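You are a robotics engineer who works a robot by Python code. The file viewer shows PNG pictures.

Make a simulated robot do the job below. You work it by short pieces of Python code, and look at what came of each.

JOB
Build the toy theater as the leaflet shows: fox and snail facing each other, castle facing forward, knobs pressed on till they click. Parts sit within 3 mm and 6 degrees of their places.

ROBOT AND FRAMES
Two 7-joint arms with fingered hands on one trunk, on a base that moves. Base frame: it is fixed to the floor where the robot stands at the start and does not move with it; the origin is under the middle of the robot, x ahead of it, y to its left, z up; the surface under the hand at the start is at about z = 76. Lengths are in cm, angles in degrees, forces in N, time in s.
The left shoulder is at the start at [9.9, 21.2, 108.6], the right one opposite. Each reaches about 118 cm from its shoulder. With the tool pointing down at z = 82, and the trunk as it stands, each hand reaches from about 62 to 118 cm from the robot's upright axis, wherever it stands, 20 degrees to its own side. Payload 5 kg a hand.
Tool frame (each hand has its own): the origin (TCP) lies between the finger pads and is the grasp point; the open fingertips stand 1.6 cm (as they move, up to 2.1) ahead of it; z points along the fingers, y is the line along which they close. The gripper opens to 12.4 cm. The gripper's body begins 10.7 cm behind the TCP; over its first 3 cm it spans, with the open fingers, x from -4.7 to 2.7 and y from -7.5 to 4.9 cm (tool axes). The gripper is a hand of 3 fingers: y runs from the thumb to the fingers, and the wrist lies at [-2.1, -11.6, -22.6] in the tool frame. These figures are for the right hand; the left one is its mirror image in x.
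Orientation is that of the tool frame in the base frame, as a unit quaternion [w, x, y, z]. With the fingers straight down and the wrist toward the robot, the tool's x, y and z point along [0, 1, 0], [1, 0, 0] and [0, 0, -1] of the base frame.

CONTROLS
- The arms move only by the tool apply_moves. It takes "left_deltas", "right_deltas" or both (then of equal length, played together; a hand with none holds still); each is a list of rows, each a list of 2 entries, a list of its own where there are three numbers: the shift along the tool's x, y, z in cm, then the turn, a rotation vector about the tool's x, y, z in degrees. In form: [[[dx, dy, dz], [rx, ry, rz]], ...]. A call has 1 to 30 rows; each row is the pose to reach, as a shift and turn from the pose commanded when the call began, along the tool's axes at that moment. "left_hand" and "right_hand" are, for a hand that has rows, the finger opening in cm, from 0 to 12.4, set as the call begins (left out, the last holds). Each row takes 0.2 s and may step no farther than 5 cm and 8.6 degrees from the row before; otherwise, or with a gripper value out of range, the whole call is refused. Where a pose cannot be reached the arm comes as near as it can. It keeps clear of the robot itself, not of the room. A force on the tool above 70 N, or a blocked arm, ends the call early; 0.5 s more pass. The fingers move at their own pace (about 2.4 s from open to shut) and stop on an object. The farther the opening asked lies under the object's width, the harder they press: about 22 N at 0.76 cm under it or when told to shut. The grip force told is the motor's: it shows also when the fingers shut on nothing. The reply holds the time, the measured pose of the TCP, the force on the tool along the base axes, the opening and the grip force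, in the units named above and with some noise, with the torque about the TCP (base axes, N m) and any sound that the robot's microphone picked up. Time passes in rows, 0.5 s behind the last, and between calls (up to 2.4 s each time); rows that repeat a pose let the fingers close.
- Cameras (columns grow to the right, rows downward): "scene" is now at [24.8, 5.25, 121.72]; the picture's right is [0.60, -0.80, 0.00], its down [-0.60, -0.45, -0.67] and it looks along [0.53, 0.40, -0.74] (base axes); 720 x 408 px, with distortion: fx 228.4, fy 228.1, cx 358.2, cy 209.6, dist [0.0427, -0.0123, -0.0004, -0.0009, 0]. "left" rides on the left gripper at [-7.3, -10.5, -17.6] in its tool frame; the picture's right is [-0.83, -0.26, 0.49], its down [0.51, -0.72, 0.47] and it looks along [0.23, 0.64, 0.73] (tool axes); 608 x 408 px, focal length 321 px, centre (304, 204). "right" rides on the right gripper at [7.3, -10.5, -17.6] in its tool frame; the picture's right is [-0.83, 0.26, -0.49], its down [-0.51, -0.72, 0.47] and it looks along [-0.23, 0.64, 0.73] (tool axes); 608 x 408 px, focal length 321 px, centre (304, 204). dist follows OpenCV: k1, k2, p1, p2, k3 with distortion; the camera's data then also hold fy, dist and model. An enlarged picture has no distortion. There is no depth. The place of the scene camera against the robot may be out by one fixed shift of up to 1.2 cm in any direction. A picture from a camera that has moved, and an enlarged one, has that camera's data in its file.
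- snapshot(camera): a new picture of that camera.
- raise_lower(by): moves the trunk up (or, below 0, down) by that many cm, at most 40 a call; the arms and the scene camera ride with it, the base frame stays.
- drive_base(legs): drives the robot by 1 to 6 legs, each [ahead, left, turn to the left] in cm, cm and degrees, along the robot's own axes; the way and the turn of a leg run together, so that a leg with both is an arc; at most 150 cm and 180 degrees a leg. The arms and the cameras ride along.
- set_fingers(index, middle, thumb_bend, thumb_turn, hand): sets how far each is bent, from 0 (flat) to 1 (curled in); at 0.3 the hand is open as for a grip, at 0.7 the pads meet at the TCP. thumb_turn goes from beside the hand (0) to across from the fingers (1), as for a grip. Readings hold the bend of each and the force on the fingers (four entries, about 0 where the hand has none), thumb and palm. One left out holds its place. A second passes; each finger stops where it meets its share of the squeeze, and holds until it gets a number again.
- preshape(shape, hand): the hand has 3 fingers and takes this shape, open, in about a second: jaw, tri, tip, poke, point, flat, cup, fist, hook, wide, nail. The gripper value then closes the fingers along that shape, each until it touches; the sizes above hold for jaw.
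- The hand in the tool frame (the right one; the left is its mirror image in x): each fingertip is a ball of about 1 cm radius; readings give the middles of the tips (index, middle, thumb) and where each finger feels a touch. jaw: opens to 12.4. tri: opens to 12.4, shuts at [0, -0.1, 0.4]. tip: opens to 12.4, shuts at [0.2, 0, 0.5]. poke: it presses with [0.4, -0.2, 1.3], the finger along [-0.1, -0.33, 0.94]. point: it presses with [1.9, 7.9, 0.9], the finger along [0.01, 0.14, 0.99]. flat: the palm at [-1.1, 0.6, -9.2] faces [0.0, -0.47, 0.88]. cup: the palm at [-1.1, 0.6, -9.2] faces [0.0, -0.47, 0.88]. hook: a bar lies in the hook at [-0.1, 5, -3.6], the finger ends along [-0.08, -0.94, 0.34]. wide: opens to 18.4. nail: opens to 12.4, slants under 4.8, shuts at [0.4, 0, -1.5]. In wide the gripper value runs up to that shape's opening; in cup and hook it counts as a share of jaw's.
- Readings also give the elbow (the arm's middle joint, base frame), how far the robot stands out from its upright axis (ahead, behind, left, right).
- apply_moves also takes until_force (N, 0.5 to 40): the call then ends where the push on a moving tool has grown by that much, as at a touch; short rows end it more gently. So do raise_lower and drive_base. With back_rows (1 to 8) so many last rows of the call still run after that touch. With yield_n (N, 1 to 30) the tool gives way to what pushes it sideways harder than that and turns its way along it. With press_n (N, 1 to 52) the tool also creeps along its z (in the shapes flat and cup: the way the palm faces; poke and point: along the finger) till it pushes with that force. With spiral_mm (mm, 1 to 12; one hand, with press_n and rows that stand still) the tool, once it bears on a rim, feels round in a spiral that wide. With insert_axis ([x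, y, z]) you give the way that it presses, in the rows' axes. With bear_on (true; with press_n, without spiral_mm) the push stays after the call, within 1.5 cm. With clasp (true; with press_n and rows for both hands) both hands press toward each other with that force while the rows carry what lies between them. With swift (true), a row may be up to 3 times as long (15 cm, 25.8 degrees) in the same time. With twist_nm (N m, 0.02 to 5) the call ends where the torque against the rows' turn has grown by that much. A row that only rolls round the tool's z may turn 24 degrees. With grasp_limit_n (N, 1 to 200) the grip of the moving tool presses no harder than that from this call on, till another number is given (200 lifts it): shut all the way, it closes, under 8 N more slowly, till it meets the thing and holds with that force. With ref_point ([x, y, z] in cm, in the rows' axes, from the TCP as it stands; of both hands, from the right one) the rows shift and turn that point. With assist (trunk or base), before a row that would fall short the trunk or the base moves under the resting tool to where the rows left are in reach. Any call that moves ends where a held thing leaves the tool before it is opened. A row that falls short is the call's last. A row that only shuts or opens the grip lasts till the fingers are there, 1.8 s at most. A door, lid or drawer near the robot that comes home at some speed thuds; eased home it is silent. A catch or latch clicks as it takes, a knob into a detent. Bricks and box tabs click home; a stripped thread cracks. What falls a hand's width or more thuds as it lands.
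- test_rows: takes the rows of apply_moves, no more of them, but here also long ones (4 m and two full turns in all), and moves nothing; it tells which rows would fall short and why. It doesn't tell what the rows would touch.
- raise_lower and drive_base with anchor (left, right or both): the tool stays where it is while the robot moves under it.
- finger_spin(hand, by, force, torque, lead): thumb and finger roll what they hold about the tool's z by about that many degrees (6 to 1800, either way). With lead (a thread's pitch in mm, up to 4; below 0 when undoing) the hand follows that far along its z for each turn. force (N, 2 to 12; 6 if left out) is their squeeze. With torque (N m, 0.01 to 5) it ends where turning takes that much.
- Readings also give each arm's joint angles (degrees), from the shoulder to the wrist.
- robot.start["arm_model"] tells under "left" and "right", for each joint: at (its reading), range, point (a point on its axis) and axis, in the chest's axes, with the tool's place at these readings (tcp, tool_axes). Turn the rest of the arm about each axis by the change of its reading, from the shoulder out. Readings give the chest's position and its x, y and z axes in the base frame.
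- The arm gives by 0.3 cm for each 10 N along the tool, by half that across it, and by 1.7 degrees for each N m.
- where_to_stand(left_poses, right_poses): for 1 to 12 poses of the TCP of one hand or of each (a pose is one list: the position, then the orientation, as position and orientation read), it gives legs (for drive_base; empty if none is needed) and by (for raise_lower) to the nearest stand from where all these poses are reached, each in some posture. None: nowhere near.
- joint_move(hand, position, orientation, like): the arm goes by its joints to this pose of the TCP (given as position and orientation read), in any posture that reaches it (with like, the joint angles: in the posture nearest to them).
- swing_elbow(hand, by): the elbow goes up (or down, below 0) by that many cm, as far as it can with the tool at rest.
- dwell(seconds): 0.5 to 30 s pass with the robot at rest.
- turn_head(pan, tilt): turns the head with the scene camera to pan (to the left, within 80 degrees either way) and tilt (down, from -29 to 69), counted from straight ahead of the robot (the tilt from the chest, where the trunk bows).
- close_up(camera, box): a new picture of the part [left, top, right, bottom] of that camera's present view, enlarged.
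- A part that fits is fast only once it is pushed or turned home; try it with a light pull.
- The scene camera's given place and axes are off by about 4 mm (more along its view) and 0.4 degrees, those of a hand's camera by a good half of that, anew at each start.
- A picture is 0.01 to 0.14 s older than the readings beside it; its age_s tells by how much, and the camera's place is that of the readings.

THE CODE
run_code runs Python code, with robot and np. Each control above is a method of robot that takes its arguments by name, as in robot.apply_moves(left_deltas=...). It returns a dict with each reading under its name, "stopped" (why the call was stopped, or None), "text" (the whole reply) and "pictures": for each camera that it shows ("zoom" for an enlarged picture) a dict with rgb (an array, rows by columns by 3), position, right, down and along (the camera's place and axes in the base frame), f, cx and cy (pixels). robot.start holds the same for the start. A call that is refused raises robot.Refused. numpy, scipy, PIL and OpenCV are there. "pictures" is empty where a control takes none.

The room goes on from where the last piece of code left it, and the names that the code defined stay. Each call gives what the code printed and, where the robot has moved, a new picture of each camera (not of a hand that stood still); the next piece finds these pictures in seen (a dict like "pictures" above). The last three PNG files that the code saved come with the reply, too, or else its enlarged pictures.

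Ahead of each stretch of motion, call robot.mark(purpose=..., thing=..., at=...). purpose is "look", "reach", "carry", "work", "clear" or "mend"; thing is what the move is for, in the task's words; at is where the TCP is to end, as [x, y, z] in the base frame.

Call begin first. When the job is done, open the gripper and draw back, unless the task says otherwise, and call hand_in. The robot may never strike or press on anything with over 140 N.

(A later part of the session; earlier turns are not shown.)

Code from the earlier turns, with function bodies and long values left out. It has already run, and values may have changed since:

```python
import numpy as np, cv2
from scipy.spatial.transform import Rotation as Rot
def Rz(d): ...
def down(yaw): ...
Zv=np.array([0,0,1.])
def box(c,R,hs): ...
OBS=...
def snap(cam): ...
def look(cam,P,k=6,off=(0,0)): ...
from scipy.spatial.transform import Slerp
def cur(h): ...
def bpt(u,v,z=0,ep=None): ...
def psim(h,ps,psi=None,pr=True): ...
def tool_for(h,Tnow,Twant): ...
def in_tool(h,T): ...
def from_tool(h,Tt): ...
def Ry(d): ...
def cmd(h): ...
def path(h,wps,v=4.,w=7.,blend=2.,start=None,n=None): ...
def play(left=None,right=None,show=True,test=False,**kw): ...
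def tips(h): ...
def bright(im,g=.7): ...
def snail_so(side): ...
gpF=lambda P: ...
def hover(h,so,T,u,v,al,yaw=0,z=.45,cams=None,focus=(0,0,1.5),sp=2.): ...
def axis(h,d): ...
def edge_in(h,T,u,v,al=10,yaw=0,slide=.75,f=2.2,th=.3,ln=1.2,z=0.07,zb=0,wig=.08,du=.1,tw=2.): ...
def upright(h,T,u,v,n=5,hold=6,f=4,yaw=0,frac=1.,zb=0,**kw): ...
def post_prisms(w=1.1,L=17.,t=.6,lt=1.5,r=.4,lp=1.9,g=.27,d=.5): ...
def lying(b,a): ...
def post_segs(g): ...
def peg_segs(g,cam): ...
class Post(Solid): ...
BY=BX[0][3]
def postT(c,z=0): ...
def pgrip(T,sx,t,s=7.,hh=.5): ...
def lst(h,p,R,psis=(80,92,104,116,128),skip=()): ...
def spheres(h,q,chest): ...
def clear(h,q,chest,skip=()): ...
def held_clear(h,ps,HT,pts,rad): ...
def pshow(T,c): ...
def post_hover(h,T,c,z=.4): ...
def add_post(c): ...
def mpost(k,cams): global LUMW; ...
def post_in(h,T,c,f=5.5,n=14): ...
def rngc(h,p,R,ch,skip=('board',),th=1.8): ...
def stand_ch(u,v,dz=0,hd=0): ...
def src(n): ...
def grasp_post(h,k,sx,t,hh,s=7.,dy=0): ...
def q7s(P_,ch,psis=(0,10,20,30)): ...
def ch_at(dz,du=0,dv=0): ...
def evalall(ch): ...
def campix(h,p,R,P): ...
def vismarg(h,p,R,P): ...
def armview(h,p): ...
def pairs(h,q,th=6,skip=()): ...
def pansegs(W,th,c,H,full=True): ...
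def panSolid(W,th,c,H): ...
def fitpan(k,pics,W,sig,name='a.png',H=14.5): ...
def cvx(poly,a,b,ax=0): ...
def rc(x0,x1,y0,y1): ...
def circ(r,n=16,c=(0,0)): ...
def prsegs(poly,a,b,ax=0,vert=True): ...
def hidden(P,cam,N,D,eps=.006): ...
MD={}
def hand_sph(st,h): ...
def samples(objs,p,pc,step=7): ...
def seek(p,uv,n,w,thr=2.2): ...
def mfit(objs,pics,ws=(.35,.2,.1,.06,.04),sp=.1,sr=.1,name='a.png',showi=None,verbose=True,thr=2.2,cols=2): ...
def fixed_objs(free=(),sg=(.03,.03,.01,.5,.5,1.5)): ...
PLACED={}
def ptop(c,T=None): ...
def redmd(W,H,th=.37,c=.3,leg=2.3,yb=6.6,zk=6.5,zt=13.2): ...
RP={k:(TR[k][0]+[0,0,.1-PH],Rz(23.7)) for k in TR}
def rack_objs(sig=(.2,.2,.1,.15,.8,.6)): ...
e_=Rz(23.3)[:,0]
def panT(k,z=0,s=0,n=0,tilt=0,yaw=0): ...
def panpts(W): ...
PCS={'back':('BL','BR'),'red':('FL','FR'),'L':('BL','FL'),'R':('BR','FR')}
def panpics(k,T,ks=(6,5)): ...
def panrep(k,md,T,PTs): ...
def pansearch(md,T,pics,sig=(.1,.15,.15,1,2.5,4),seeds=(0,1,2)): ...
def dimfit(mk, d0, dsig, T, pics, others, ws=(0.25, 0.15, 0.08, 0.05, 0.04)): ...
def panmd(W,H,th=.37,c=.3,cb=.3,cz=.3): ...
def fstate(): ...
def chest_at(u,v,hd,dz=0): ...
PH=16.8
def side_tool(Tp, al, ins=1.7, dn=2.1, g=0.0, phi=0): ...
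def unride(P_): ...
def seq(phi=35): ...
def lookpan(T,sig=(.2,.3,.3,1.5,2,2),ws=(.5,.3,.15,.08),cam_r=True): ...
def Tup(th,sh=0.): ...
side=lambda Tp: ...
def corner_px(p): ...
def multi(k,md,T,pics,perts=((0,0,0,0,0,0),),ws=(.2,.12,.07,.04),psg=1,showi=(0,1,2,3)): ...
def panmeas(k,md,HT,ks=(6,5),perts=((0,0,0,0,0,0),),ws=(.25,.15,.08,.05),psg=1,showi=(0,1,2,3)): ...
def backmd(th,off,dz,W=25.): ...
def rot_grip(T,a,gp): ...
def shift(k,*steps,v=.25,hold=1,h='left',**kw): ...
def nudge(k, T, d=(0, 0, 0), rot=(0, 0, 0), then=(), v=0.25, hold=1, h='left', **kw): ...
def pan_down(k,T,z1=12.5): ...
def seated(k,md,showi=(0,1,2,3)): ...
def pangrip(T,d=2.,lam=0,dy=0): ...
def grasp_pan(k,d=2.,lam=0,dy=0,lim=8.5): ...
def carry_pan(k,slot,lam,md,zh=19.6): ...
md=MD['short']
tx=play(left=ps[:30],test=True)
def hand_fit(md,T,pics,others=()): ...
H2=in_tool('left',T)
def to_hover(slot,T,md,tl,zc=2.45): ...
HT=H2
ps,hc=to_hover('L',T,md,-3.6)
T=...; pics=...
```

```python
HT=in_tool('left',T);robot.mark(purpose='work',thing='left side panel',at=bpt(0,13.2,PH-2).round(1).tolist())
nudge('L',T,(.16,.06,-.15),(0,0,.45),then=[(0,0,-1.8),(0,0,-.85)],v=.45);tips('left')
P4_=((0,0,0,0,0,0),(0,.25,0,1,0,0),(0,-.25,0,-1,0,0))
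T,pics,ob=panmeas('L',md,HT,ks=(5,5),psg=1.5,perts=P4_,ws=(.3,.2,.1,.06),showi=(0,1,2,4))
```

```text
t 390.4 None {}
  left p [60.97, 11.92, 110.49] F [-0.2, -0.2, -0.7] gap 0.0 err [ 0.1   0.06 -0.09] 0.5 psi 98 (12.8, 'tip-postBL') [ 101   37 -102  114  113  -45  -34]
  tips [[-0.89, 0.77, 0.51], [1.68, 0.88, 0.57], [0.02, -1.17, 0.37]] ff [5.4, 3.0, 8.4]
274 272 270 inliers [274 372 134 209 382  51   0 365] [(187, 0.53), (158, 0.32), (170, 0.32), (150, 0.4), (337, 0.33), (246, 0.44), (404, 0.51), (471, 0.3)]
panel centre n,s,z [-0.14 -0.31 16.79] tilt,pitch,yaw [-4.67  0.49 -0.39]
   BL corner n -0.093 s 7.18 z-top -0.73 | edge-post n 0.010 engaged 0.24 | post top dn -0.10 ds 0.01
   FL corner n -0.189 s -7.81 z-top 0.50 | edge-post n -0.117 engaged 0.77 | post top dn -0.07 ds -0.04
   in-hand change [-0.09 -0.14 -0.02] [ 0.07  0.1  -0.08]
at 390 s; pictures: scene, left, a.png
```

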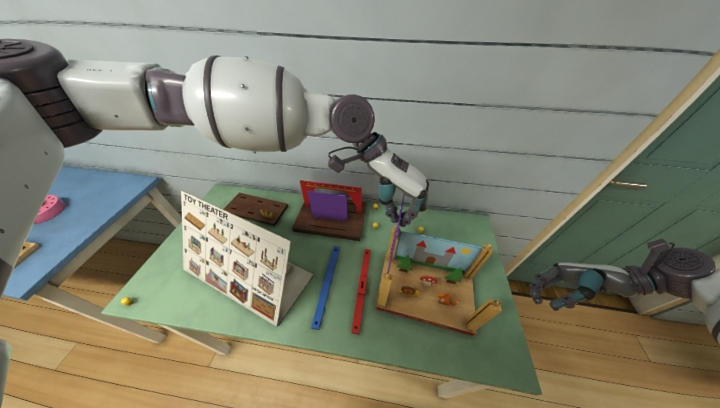

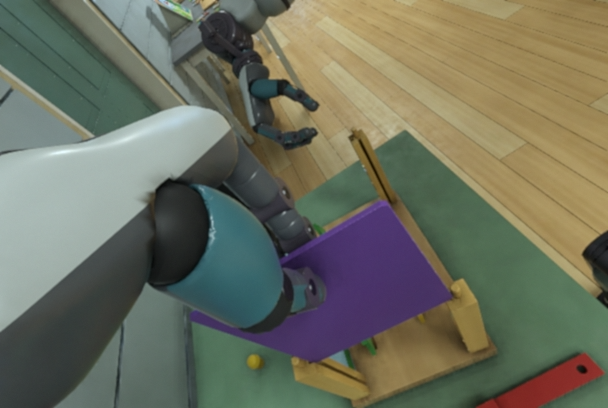

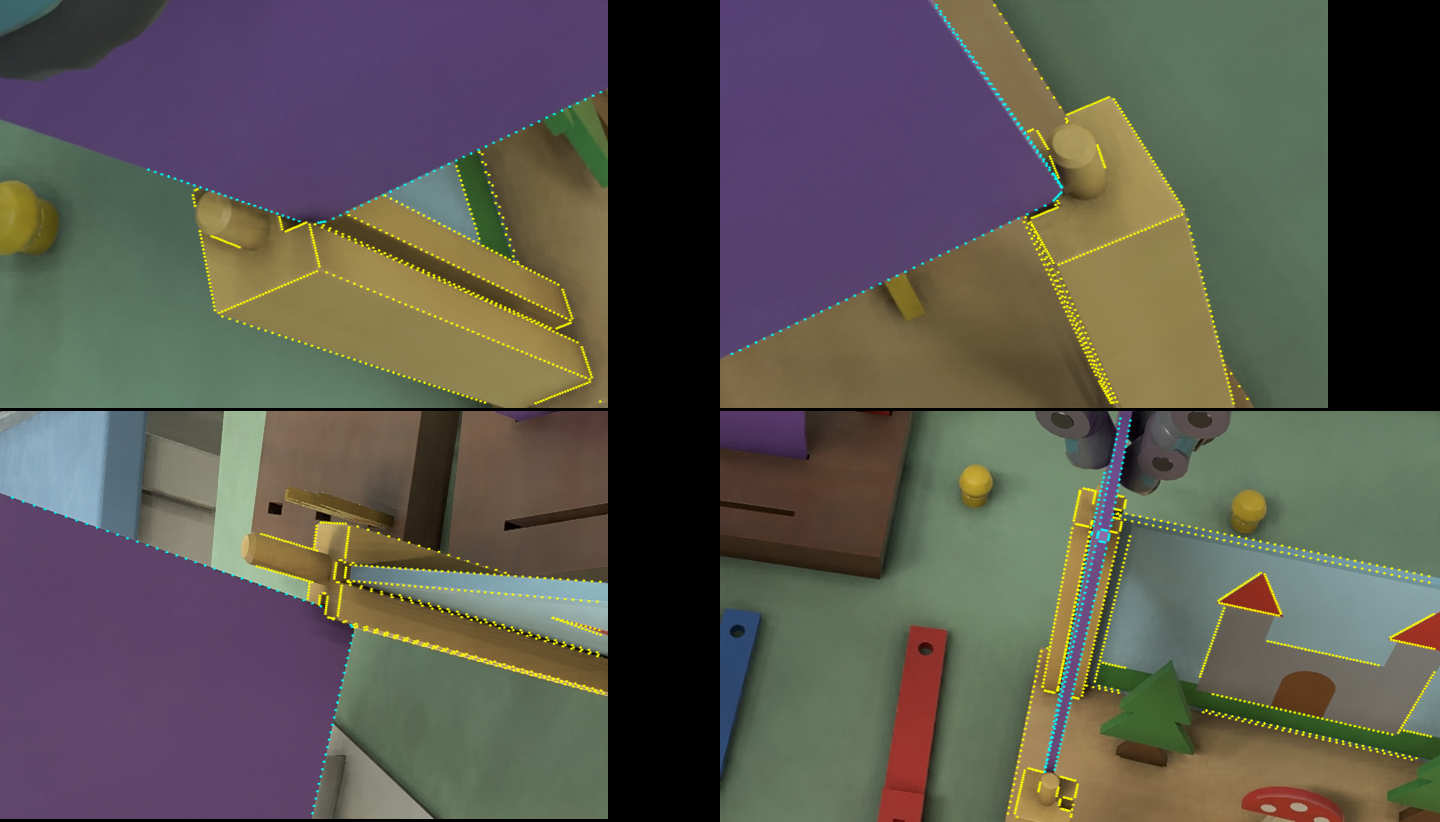

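```python
HT=in_tool('left',T)
nudge('L',T,(.07,.66,.03),(0,0,.3),then=[(0,0,-.1),(0,0,-1.25),(0,-.4,0)],v=.25);tips('left')
T,pics,ob=panmeas('L',md,HT,ks=(5,5),psg=1.5,perts=P4_,ws=(.35,.2,.1,.06),showi=(0,1,2,4))
```

```text
t 392.9 None {}
  left p [61.24, 12.05, 109.08] F [-0.1, 0.2, -0.2] gap 0.0 err [ 0.07  0.15 -0.15] 0.5 psi 98 (11.6, 'tip-postBL') [ 100   37 -102  114  112  -44  -33]
  tips [[-0.81, 0.94, 0.52], [1.41, 0.85, 0.53], [-0.01, -1.07, 0.25]] ff [4.9, 3.3, 8.2]
172 177 171 inliers [178 357 120 213 371  81   0 354] [(152, 0.38), (164, 0.38), (148, 0.53), (148, 0.41), (298, 0.5), (241, 0.38), (393, 0.56), (459, 0.33)]
panel centre n,s,z [-0.1   0.1  15.43] tilt,pitch,yaw [-3.39 -0.39  0.37]
   BL corner n -0.150 s 7.60 z-top -1.92 | edge-post n -0.051 engaged 0.58 | post top dn -0.11 ds 0.14
   FL corner n -0.056 s -7.41 z-top -1.03 | edge-post n -0.020 engaged -0.03 | post top dn -0.04 ds -0.38
   in-hand change [ 0.13 -0.08  0.06] [ 0.55 -1.12  0.35]
at 393 s; pictures: scene, left, a.png
```

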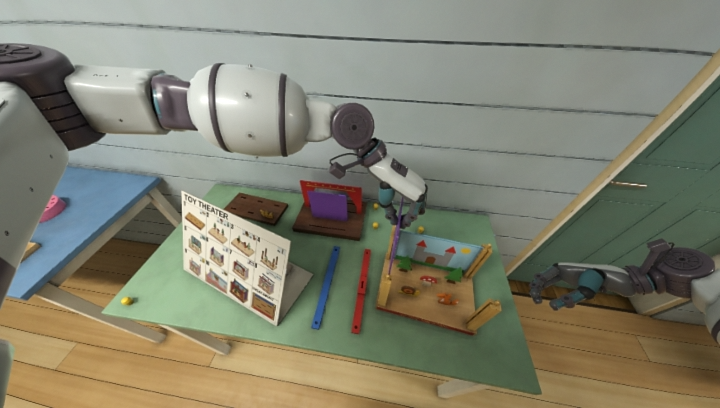

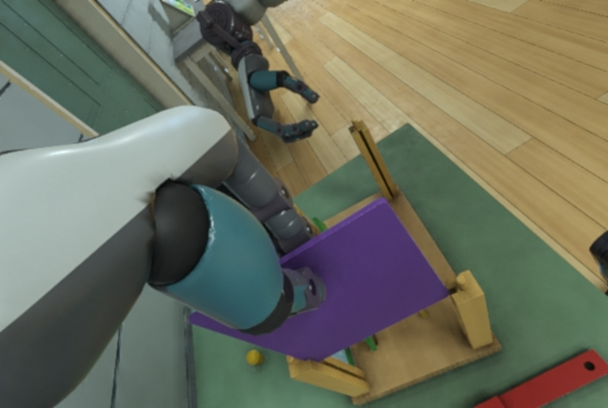

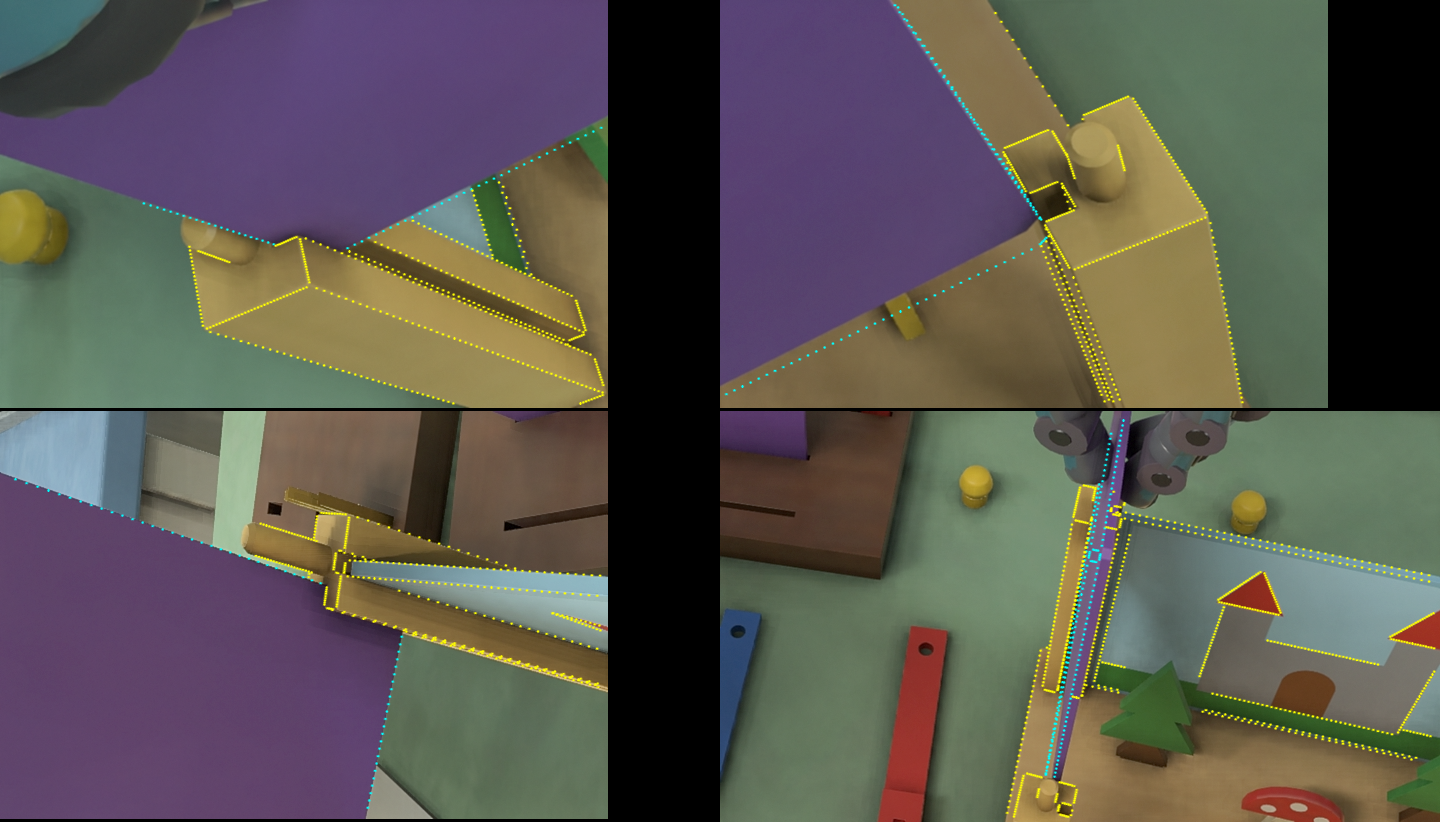

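```python
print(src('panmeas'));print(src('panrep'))
T,pp,ob=panmeas('L',md,HT,perts=((0,0,0,0,0,0),(.15,0,0,0,0,2),(.1,0,0,0,0,1.2),(.2,0,0,0,0,2.5))) if False else (None,None,None)
```

```text
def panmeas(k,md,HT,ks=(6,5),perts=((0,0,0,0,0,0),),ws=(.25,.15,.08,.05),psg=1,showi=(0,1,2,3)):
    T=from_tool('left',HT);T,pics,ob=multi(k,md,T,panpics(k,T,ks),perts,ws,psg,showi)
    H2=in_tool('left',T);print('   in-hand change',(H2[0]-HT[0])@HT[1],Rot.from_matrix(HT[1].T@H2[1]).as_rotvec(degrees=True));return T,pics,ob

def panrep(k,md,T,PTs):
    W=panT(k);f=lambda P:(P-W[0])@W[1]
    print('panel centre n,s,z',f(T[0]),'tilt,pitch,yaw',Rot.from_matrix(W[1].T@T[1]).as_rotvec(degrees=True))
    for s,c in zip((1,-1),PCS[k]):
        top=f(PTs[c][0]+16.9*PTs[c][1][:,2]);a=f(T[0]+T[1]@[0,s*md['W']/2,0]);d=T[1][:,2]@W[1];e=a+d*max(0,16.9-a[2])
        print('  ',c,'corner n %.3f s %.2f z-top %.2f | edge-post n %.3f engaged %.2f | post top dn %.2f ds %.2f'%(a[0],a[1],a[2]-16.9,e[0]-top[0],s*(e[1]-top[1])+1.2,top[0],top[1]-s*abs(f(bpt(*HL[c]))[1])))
at 393 s; pictures: none, as the robot has not moved
```

```python
T,pp,ob=panmeas('L',md,HT,perts=((0,0,0,0,0,0),(.15,0,0,0,0,2),(.1,0,0,0,0,1.2),(.2,0,0,0,0,2.5)))
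```

```text
164 286 286 286 inliers [287 325 130 212 383  80   0 317] [(140, 0.49), (184, 0.42), (114, 0.37), (147, 0.33), (326, 0.42), (258, 0.38), (389, 0.5), (474, 0.3)]
panel centre n,s,z [ 0.02  0.17 15.48] tilt,pitch,yaw [-3.7   0.12  1.59]
   BL corner n -0.193 s 7.67 z-top -1.91 | edge-post n -0.050 engaged 0.58 | post top dn -0.14 ds 0.21
   FL corner n 0.224 s -7.34 z-top -0.94 | edge-post n 0.285 engaged -0.05 | post top dn -0.06 ds -0.33
   in-hand change [ 0.25 -0.01  0.11] [ 0.24 -0.65  1.58]
at 393 s; pictures: a.png
```

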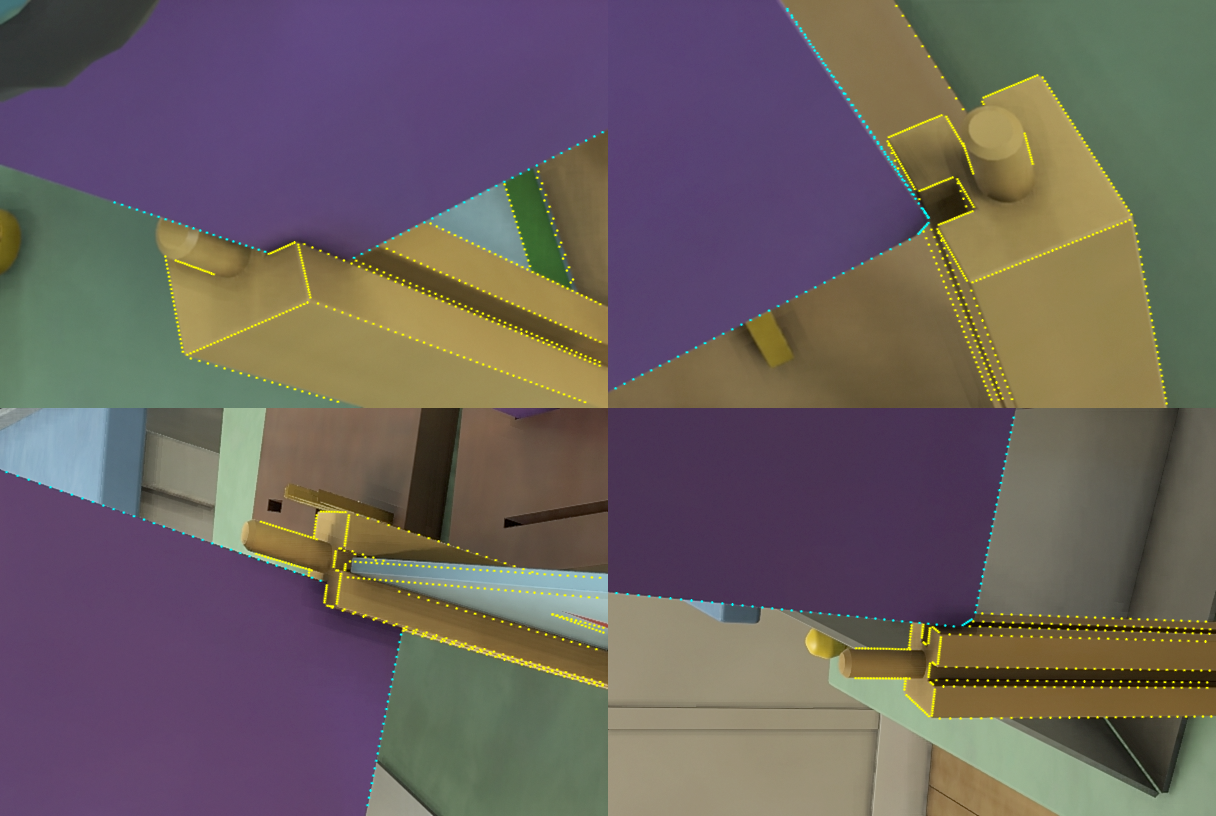

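```python
HT=in_tool('left',T)
robot.mark(purpose='carry',thing='purple side panel',at=list(map(float,cur('left')[0])))
r=nudge('L',T,(-.17,0,0),(0,0,-1.8),v=.12)
T,pp,ob=panmeas('L',md,HT,perts=((0,0,0,0,0,0),(.1,0,0,0,0,1.2),(0,0,0,0,0,1.5)))
```

```text
t 393.8 None {}
  left p [61.12, 12.09, 109.2] F [-1.1, -0.1, -1.8] gap 0.0 err [-0.02 -0.01  0.02] 0.4 psi 98 (11.6, 'tip-postBL') [ 100   36 -102  113  113  -45  -36]
282 143 281 inliers [280 332 125 207 377  71   0 329] [(147, 0.57), (163, 0.3), (118, 0.48), (142, 0.39), (328, 0.36), (250, 0.45), (385, 0.49), (473, 0.31)]
panel centre n,s,z [-0.12  0.12 15.51] tilt,pitch,yaw [-4.02  0.47  0.25]
   BL corner n -0.155 s 7.63 z-top -1.92 | edge-post n -0.041 engaged 0.59 | post top dn -0.10 ds 0.17
   FL corner n -0.085 s -7.38 z-top -0.87 | edge-post n -0.025 engaged 0.26 | post top dn -0.05 ds -0.06
   in-hand change [-0.08  0.05 -0.09] [-0.35  0.44  0.18]
at 394 s; pictures: scene, a.png
```

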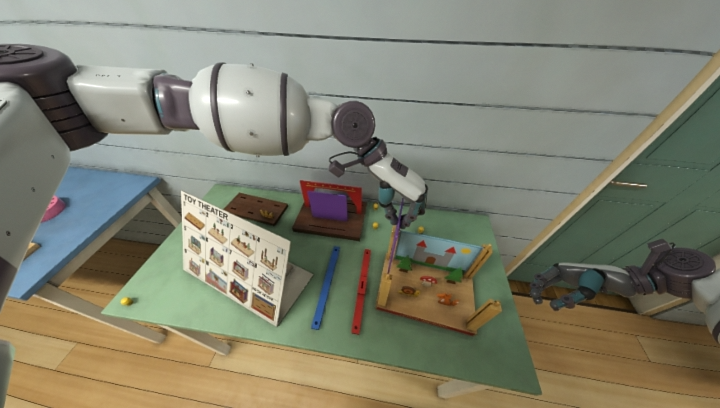

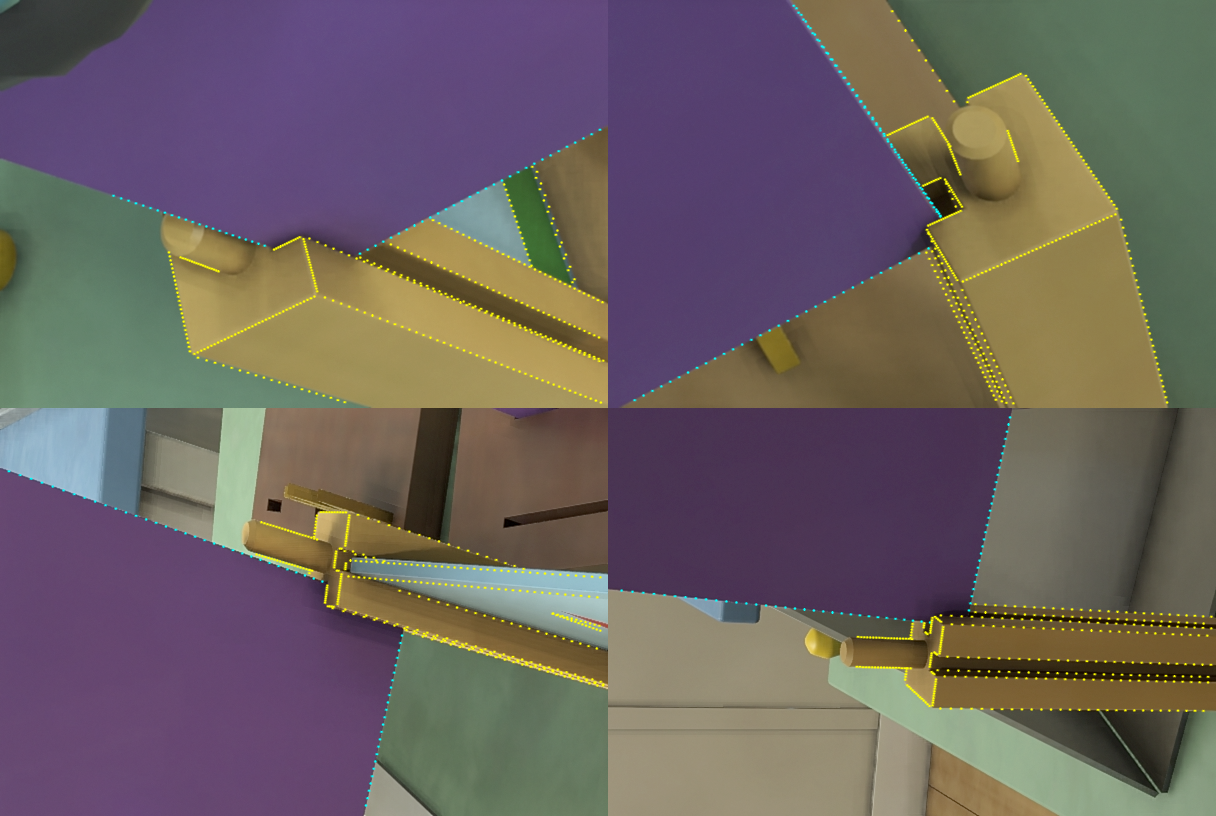

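```python
HT=in_tool('left',T)
a=[tool_for('left',T,panT('L',z)) for z in (12.5,1,-.1)]
ps=path('left',[a[0]+(.9,),a[1]+(1.5,),a[2]+(.3,)],w=1,blend=1.);o_=psim('left',ps)
print(a[2][0])
```

```text
unreach 0 min (3.0, 'fing-postFL') psi [98, 98, 98, 98, 98, 98] end q [  88.   36. -107.  111.   98.  -35.  -38.] marg 28
[60.02 11.72 93.6 ]
at 394 s; pictures: none, as the robot has not moved
```

```python
robot.mark(purpose='carry',thing='purple side panel',at=[60.0,11.7,93.6])
pan_down('L',T)
Ts_=seated('L',md)
```

```text
t 396.8 None {}
  left p [60.02, 11.62, 94.75] F [-0.7, 0.4, -0.7] gap 0.0 err [-0.   -0.1   0.05] 0.3 psi 100 (3.3, 'fing-postFL') [  91   35 -110  111  100  -33  -38]
t 398.3 None {}
  left p [60.01, 11.78, 93.57] F [0.2, 0.3, 1.6] gap 0.0 err [-0.01  0.06  0.12] 0.3 psi 100 (3.2, 'fing-postFL') [  90   35 -110  110  100  -33  -38]
  tips [[-0.81, 0.94, 0.52], [1.41, 0.85, 0.53], [-0.01, -1.07, 0.25]] ff [5.4, 3.5, 8.8]
bottom at [-0.06 13.24 -0.13]
inliers [106 131 196 197 295  85   0 415] [(217, 0.4), (212, 0.41), (351, 0.36), (453, 0.37), (372, 0.28)]
panel centre n,s,z [-0.05 -0.   -0.03] tilt,pitch,yaw [0.41 0.15 0.39]
   BL corner n -0.102 s 7.52 z-top -16.87 | edge-post n -0.047 engaged 0.42 | post top dn -0.01 ds -0.02
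   FL corner n 0.000 s -7.52 z-top -16.98 | edge-post n 0.086 engaged 0.63 | post top dn -0.04 ds -0.01
[(array([-0.02,  0.01,  0.01]), -0.1), (array([-0.02,  0.09, -0.  ]), 0.1), (array([0.07, 0.03, 0.  ]), 0.2), (array([-0.01,  0.04,  0.  ]), -1.7)]
at 398 s; pictures: scene, left, a.png
```

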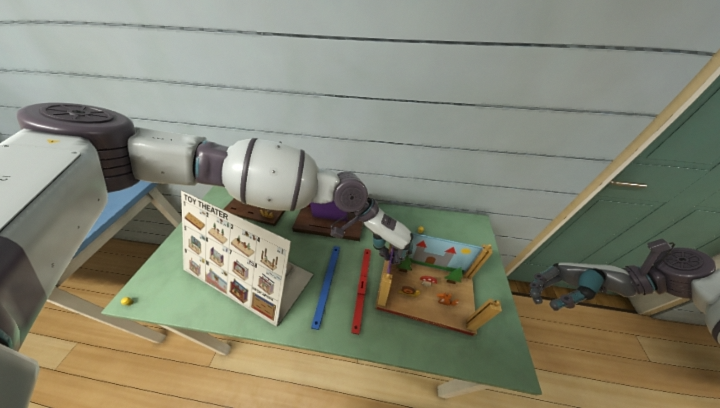

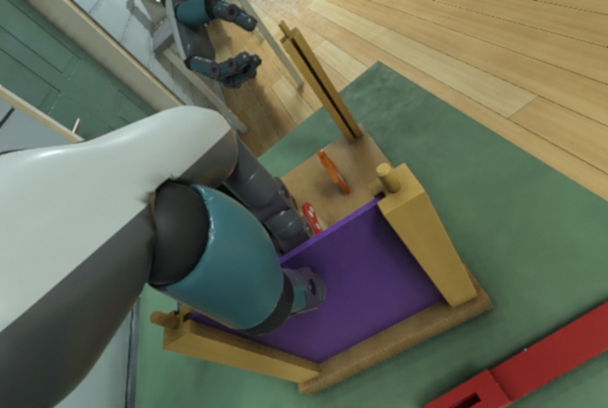

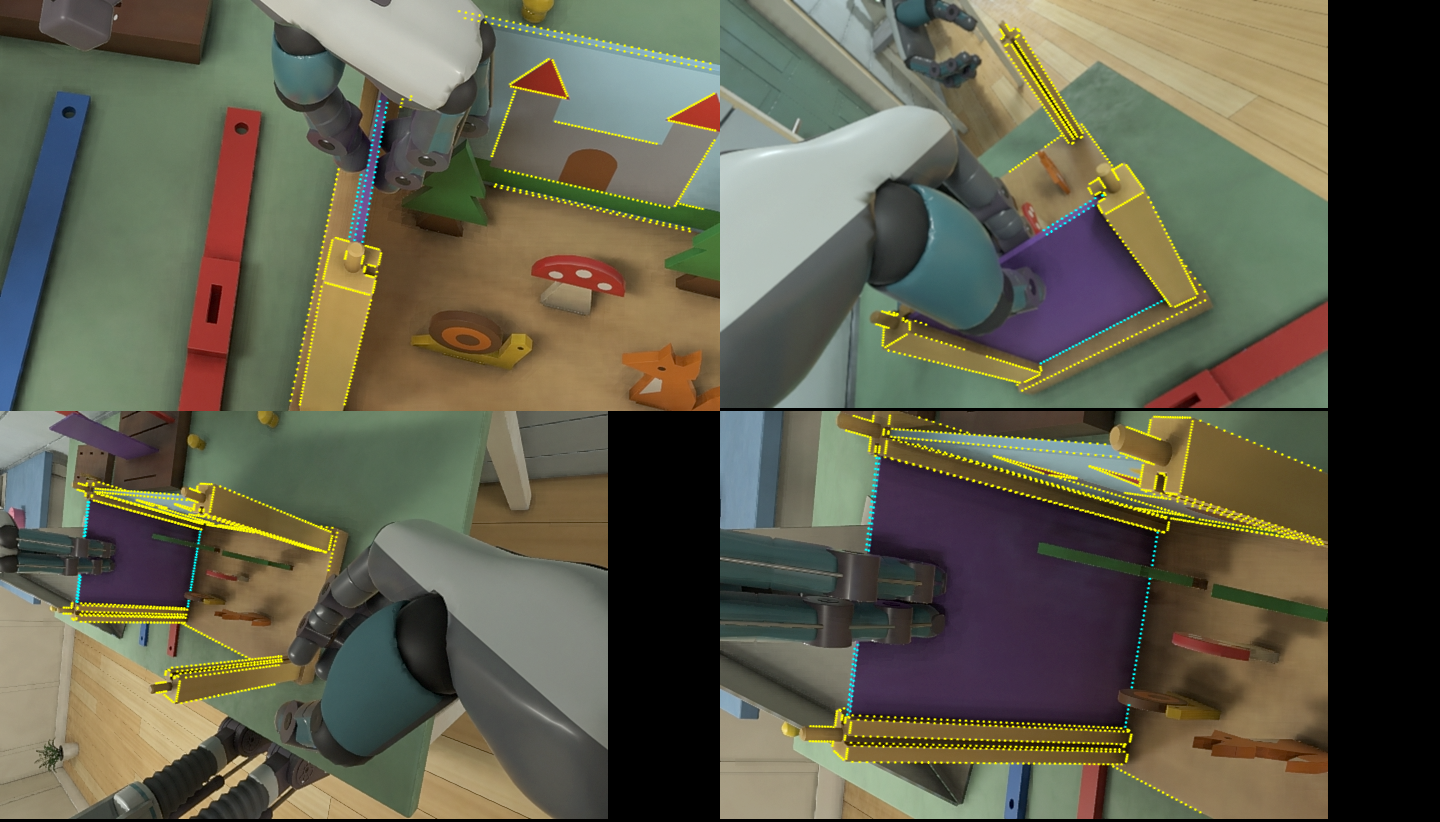

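```python
PLACED['L']=(md,panT('L',0.0));RP.pop('pur1',None)
g=pangrip(RP['pur2'],2.1,14,-.15);p,R=cmd('left');sl=Slerp([0,1],Rot.from_matrix([R,g[1]]))
w=[(p+3*Zv,R,1.5),(p+7.5*Zv,sl(.05).as_matrix()),(np.r_[(p*.5+g[0]*.5)[:2],103.5],sl(.55).as_matrix()),(g[0]+9*Zv,g[1]),(g[0]+5.5*Zv,g[1],1.5)]
ps=path('left',w,v=4,w=7.5,blend=2.);o_=psim('left',ps);print(len(ps),g[0]);print(play(left=ps,test=True))
OBS['L']=box(bpt(0,13.2,8.4),Rz(BY-90),[.2,7.5,8.4])
```

```text
unreach 0 min (1.9, 'tip-pan_pur2') psi [100, 100, 100, 94, 94, 94, 94] end q [ 81.  50. -97. 108.  22. -54.  79.] marg 24
20 [71.03 44.4  91.22]
every row is in reach
left fingertips at the last pose, as now bent (base frame): [[72.3, 44.0, 96.5], [71.3, 46.1, 96.5], [70.2, 44.0, 96.2]]
at 398 s; pictures: scene
```

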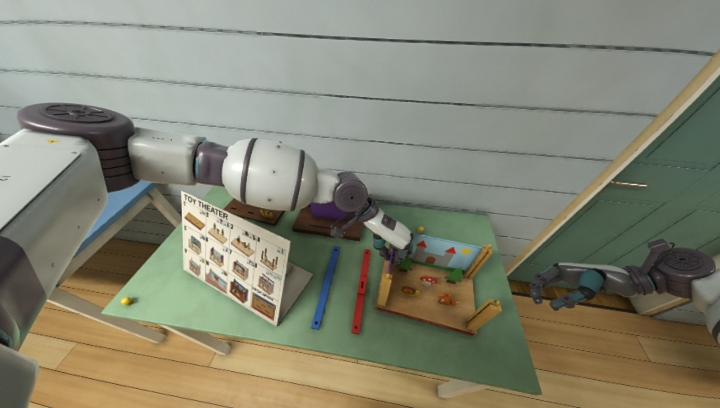

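```python
robot.mark(purpose='clear',thing='purple side panel',at=list(map(float,p+7.5*Zv)))
r=play(left=[(p,R)]*3+ps[:5],left_hand=1.5)
robot.mark(purpose='reach',thing='second purple side panel',at=list(map(float,g[0])))
r=play(left=ps[5:])
pics=[snap('left'),look('left',RP['pur2'][0]+13*Zv,1.8),look('scene',RP['pur2'][0]+10*Zv,5),look('right',RP['pur2'][0]+13*Zv,5)]
ob=rack_objs();mfit(ob,pics,ws=(.3,.15,.08))
for o in ob: print(o['n'],(o['T'][0]+PH*o['T'][1][:,2]),(RP[o['n']][0]+PH*RP[o['n']][1][:,2]),Rot.from_matrix(RP[o['n']][1].T@o['T'][1]).as_rotvec(degrees=True))
tips('left')
```

```text
t 401.6 None {}
  left p [60.72, 13.82, 101.15] F [-1.0, 0.0, 0.5] gap 1.42 err [ 0.    0.   -0.07] 0.1 psi 102 (4.1, 'tip-L') [  98   40 -110  117   93  -30  -20]
t 405.1 None {}
  left p [71.08, 44.55, 96.74] F [-0.2, -0.4, -0.4] gap 1.42 err [0.05 0.15 0.02] 0.2 psi 91 (2.0, 'tip-pan_pur2') [ 78  51 -92 108  22 -55  77]
inliers [196  85] [(56, 0.25), (84, 0.15), (83, 0.37), (78, 0.18)]
pur2 [71.09 44.78 93.36] [71.05 44.74 93.32] [0.09 0.12 0.09]
red [75.97 46.96 93.29] [75.96 46.89 93.28] [-0.04 -0.06  0.  ]
  tips [[-0.81, 1.71, 0.44], [1.5, 1.64, 0.47], [-0.01, -1.85, 0.25]] ff [0.0, 0.0, 0.0]
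at 405 s; pictures: scene, left, a.png
```

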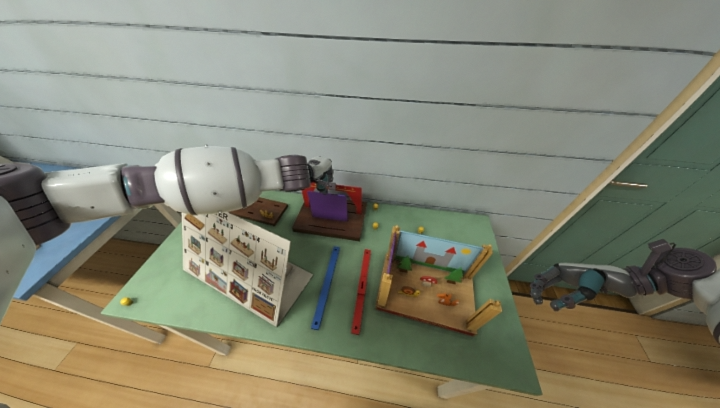

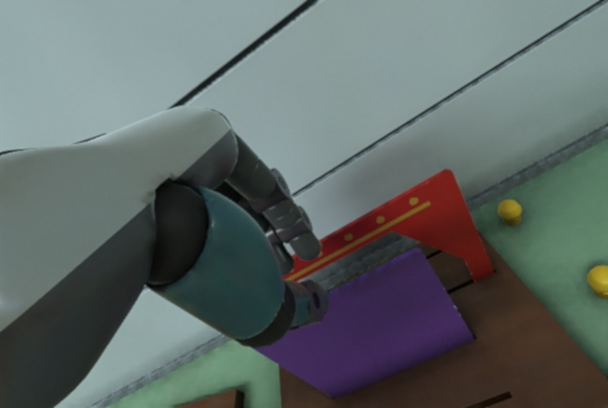

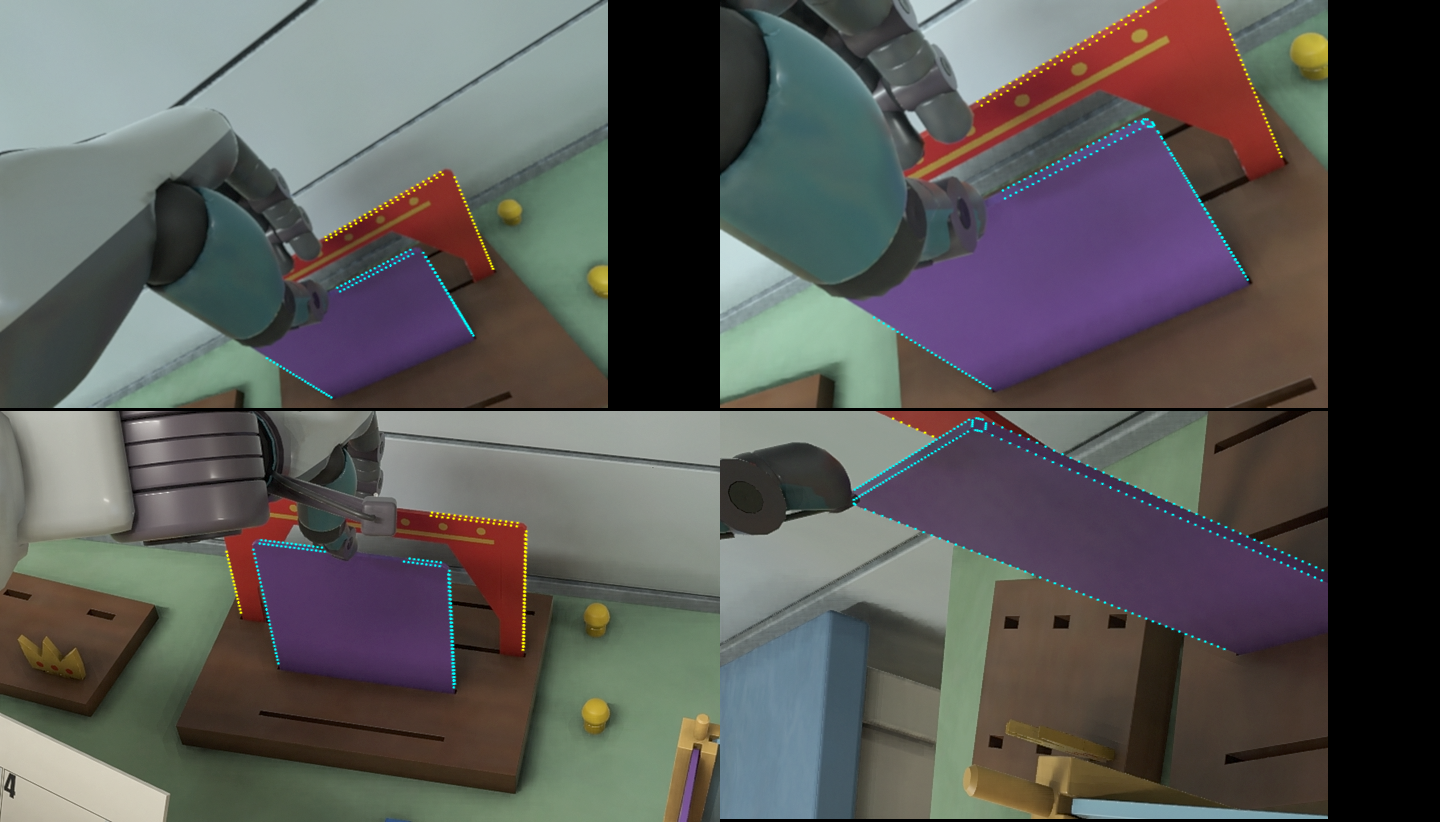

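```python
for o in ob: RP[o['n']]=o['T']
ok=grasp_pan('pur2',2.1,14,-.15);print(ok)
ps,HT,hc=carry_pan('pur2','R',14,md)
```

```text
t 407.9 None {}
  left p [70.97, 44.4, 91.26] F [-0.1, -0.1, -0.4] gap 1.42 err [-0.09 -0.04  0.  ] 0.3 psi 92 (-1.0, 'fing-pan_pur2') [ 74  49 -93 104  16 -52  79]
  tips [[-0.83, 0.98, 0.44], [1.51, 0.9, 0.46], [-0.07, -1.26, 0.33]] ff [4.0, 2.6, 6.8]
 F [0.2, 0.9, -0.1] gap 0.24 gf 8.0 [[-0.83, 0.08, 0.34], [1.43, 0.1, 0.26], [-0.07, -0.31, 0.52]]
True
unreach 0 min (2.5, 'tip-pan_red') psi [92, 92, 92, 92, 92, 92, 92, 92, 92, 92] end q [ 98.   6. -93. 102.  93. -50.  -5.] marg 29
31 (1.5, 'postBR', 21)
at 410 s; pictures: scene, left, a.png
```

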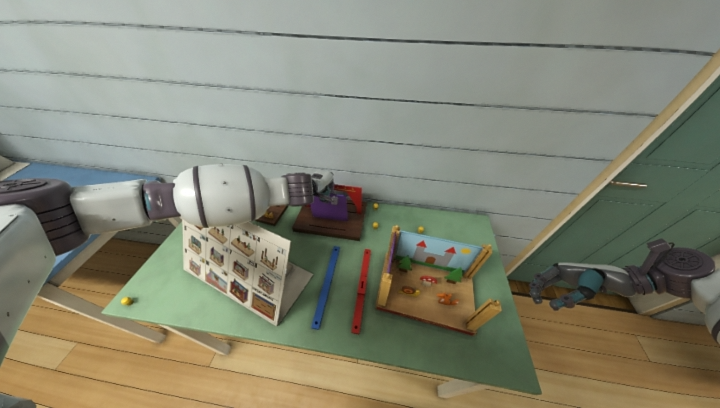

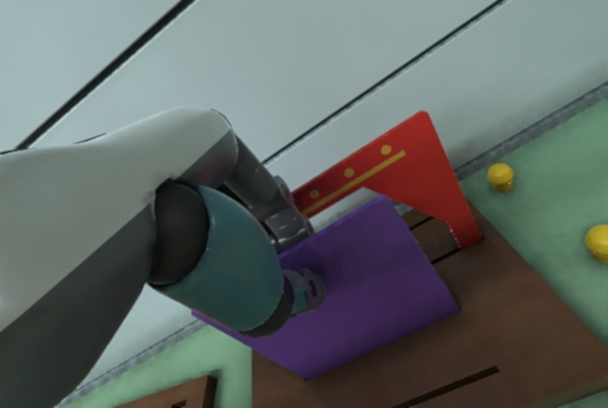

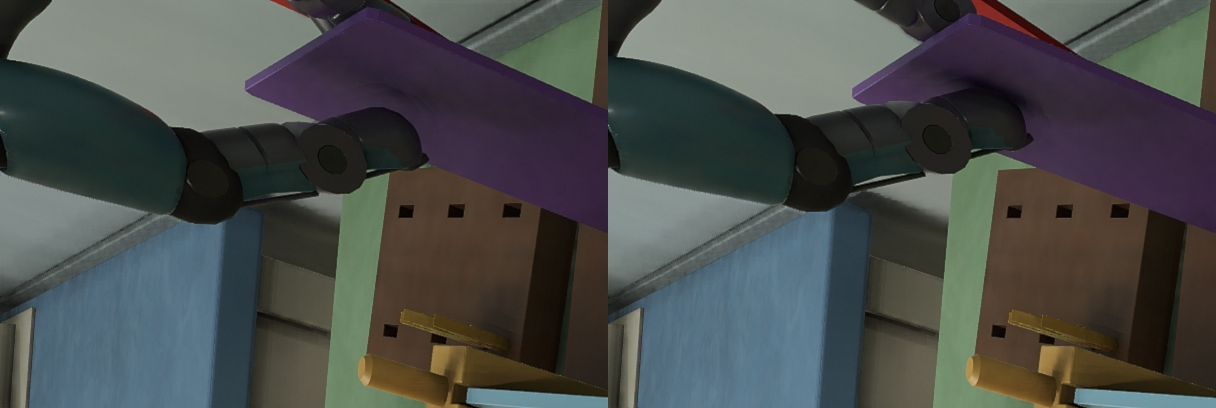

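```python
robot.mark(purpose='carry',thing='second purple side panel',at=list(map(float,tool_for('left',from_tool('left',HT),panT('R',0))[0])))
ps_full=ps;RP2=RP.pop('pur2')
r=play(left=ps[:8]);tips('left')
T=from_tool('left',HT)
pics=[look('scene',T[0]+8*Zv,5.5),snap('left'),look('right',T[0]+11*Zv,4)]
T=hand_fit(md,T,pics);H2=in_tool('left',T);print('in-hand change',(H2[0]-HT[0])@HT[1],Rot.from_matrix(HT[1].T@H2[1]).as_rotvec(degrees=True),T[0])
```

```text
t 412.2 None {}
  left p [69.11, 43.57, 102.17] F [0.4, -0.1, -1.4] gap 0.21 err [-0.07 -0.05  0.09] 0.1 psi 92 (8.9, 'tip-pan_red') [ 88  51 -93 107  49 -59  59]
  tips [[-0.81, 0.83, 0.44], [1.51, 0.9, 0.46], [-0.07, -1.26, 0.33]] ff [4.3, 2.3, 6.6]
inliers [129] [(83, 0.28), (51, 0.19), (15, 0.08)]
in-hand change [-1.51 -0.15  0.19] [-0.5   4.78  0.6 ] [67.69 43.2  87.7 ]
at 412 s; pictures: scene, left, a.png
```

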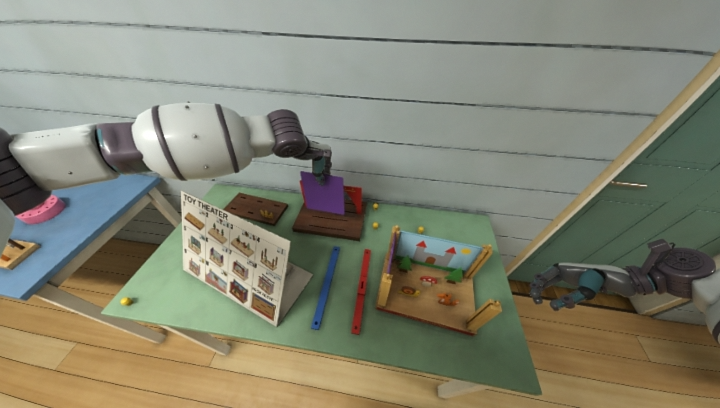

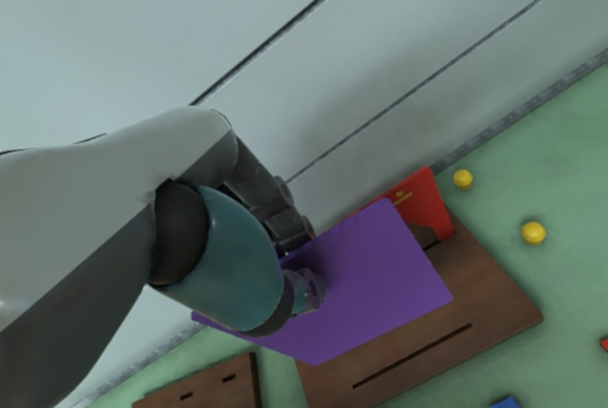

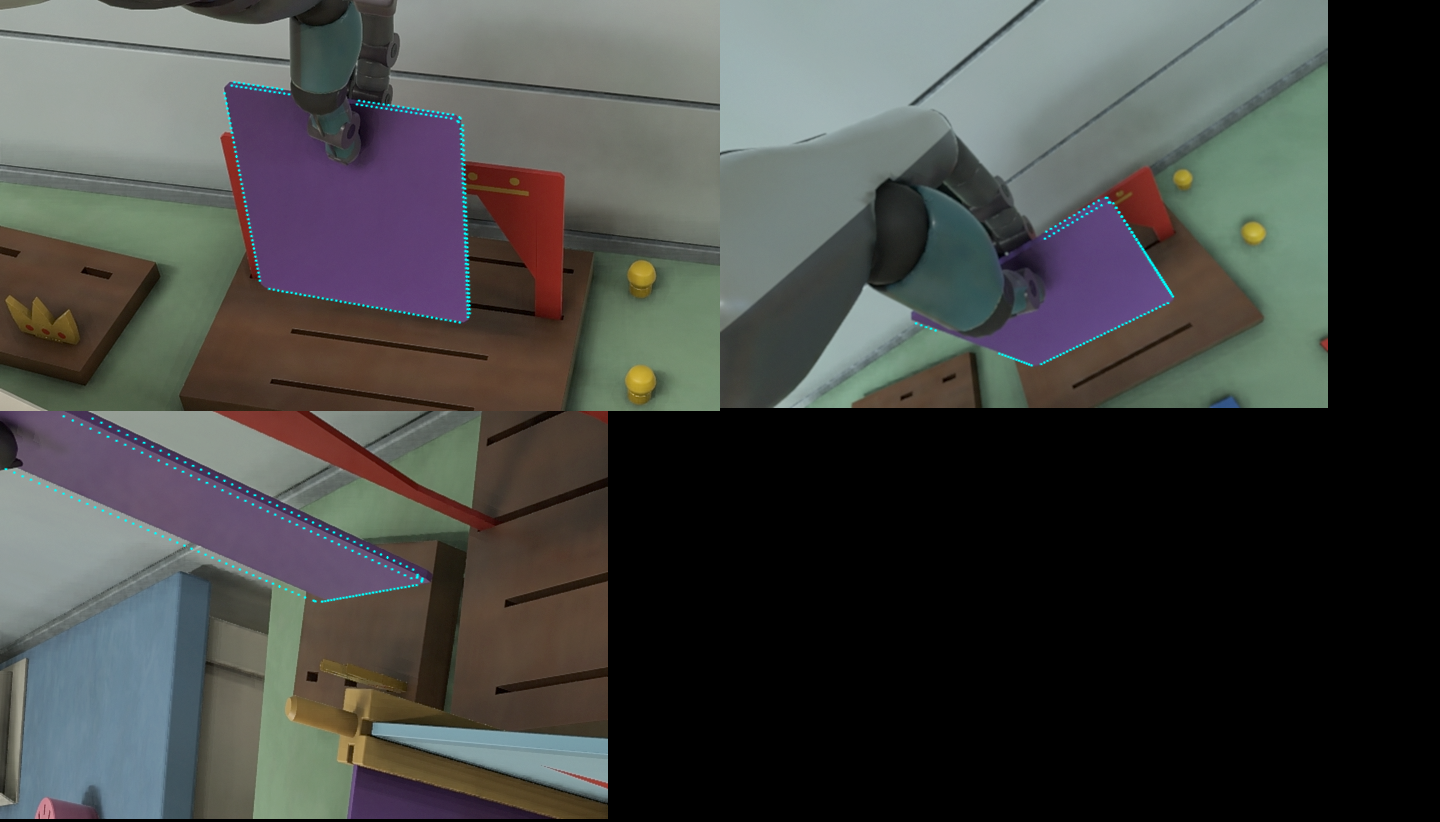

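```python
HT=in_tool('left',T)
ps,hc=to_hover('R',T,md,-3.6)
print(PCS,[np.round(x[0],1) for x in ps[::3]])
print(play(left=ps,test=True))
```

```text
unreach 0 min (9.7, 'tip-pan_red') psi [92, 92, 92, 92, 92, 92, 92, 92] end q [ 97.   8. -93. 100.  99. -46. -11.] marg 30
24 (2.3, 'postBR', 20)
{'back': ('BL', 'BR'), 'red': ('FL', 'FR'), 'L': ('BL', 'FL'), 'R': ('BR', 'FR')} [array([ 69.2,  43.1, 102.8]), array([ 69.2,  38. , 109.5]), array([ 69.2,  31. , 113.7]), array([ 69.2,  22.8, 114.6]), array([ 69.3,  14.1, 115.1]), array([ 69.3,   4.8, 115. ]), array([ 69.3,  -4.6, 114.9]), array([ 69.3, -12.6, 114.3])]
every row is in reach
left fingertips at the last pose, as now bent (base frame): [[68.8, -14.1, 113.1], [71.1, -13.5, 112.9], [69.0, -12.0, 113.0]]
at 412 s; pictures: scene
```

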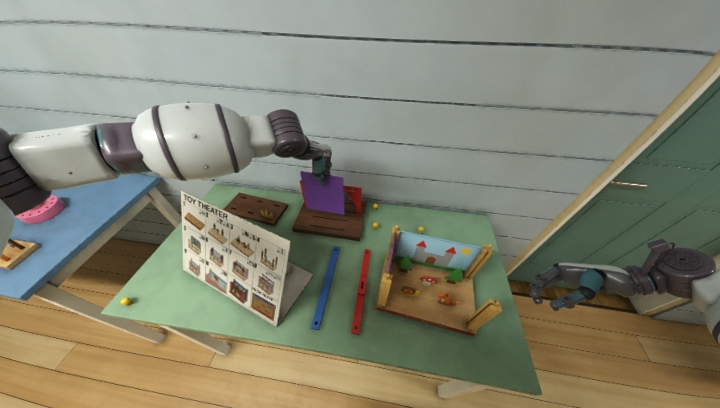

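```python
r=play(left=ps+[ps[-1]])
T,pp,ob=panmeas('R',md,HT,ks=(6,3),perts=((0,0,0,0,0,0),(.15,0,0,0,0,1.5),(-.15,0,0,0,0,-1.5),(.2,0,0,0,0,0),(-.2,0,0,0,0,0)),psg=.5)
```

```text
t 417.3 None {}
  left p [69.32, -13.06, 113.51] F [-0.3, -0.1, -0.9] gap 0.2 err [-0.03  0.01  0.21] 0.2 psi 84 (15.7, 'tip-postBR') [ 91   8 -87 100  94 -52 -10]
152 150 298 162 296 inliers [302  74 562 414  74  84   0 285  37] [(237, 0.5), (215, 0.32), (245, 0.4), (180, 0.56), (312, 0.45), (171, 0.4), (258, 0.36), (510, 0.32)]
panel centre n,s,z [ 0.15  0.3  19.74] tilt,pitch,yaw [-2.27 -0.85 -0.69]
   BR corner n 0.246 s 7.81 z-top 2.54 | edge-post n 0.261 engaged 0.74 | post top dn -0.01 ds 0.07
   FR corner n 0.061 s -7.22 z-top 3.14 | edge-post n 0.077 engaged 0.26 | post top dn -0.02 ds 0.04
   in-hand change [ 0.16  0.39 -0.27] [ 1.13 -0.75 -0.83]
at 417 s; pictures: scene, left, a.png
```

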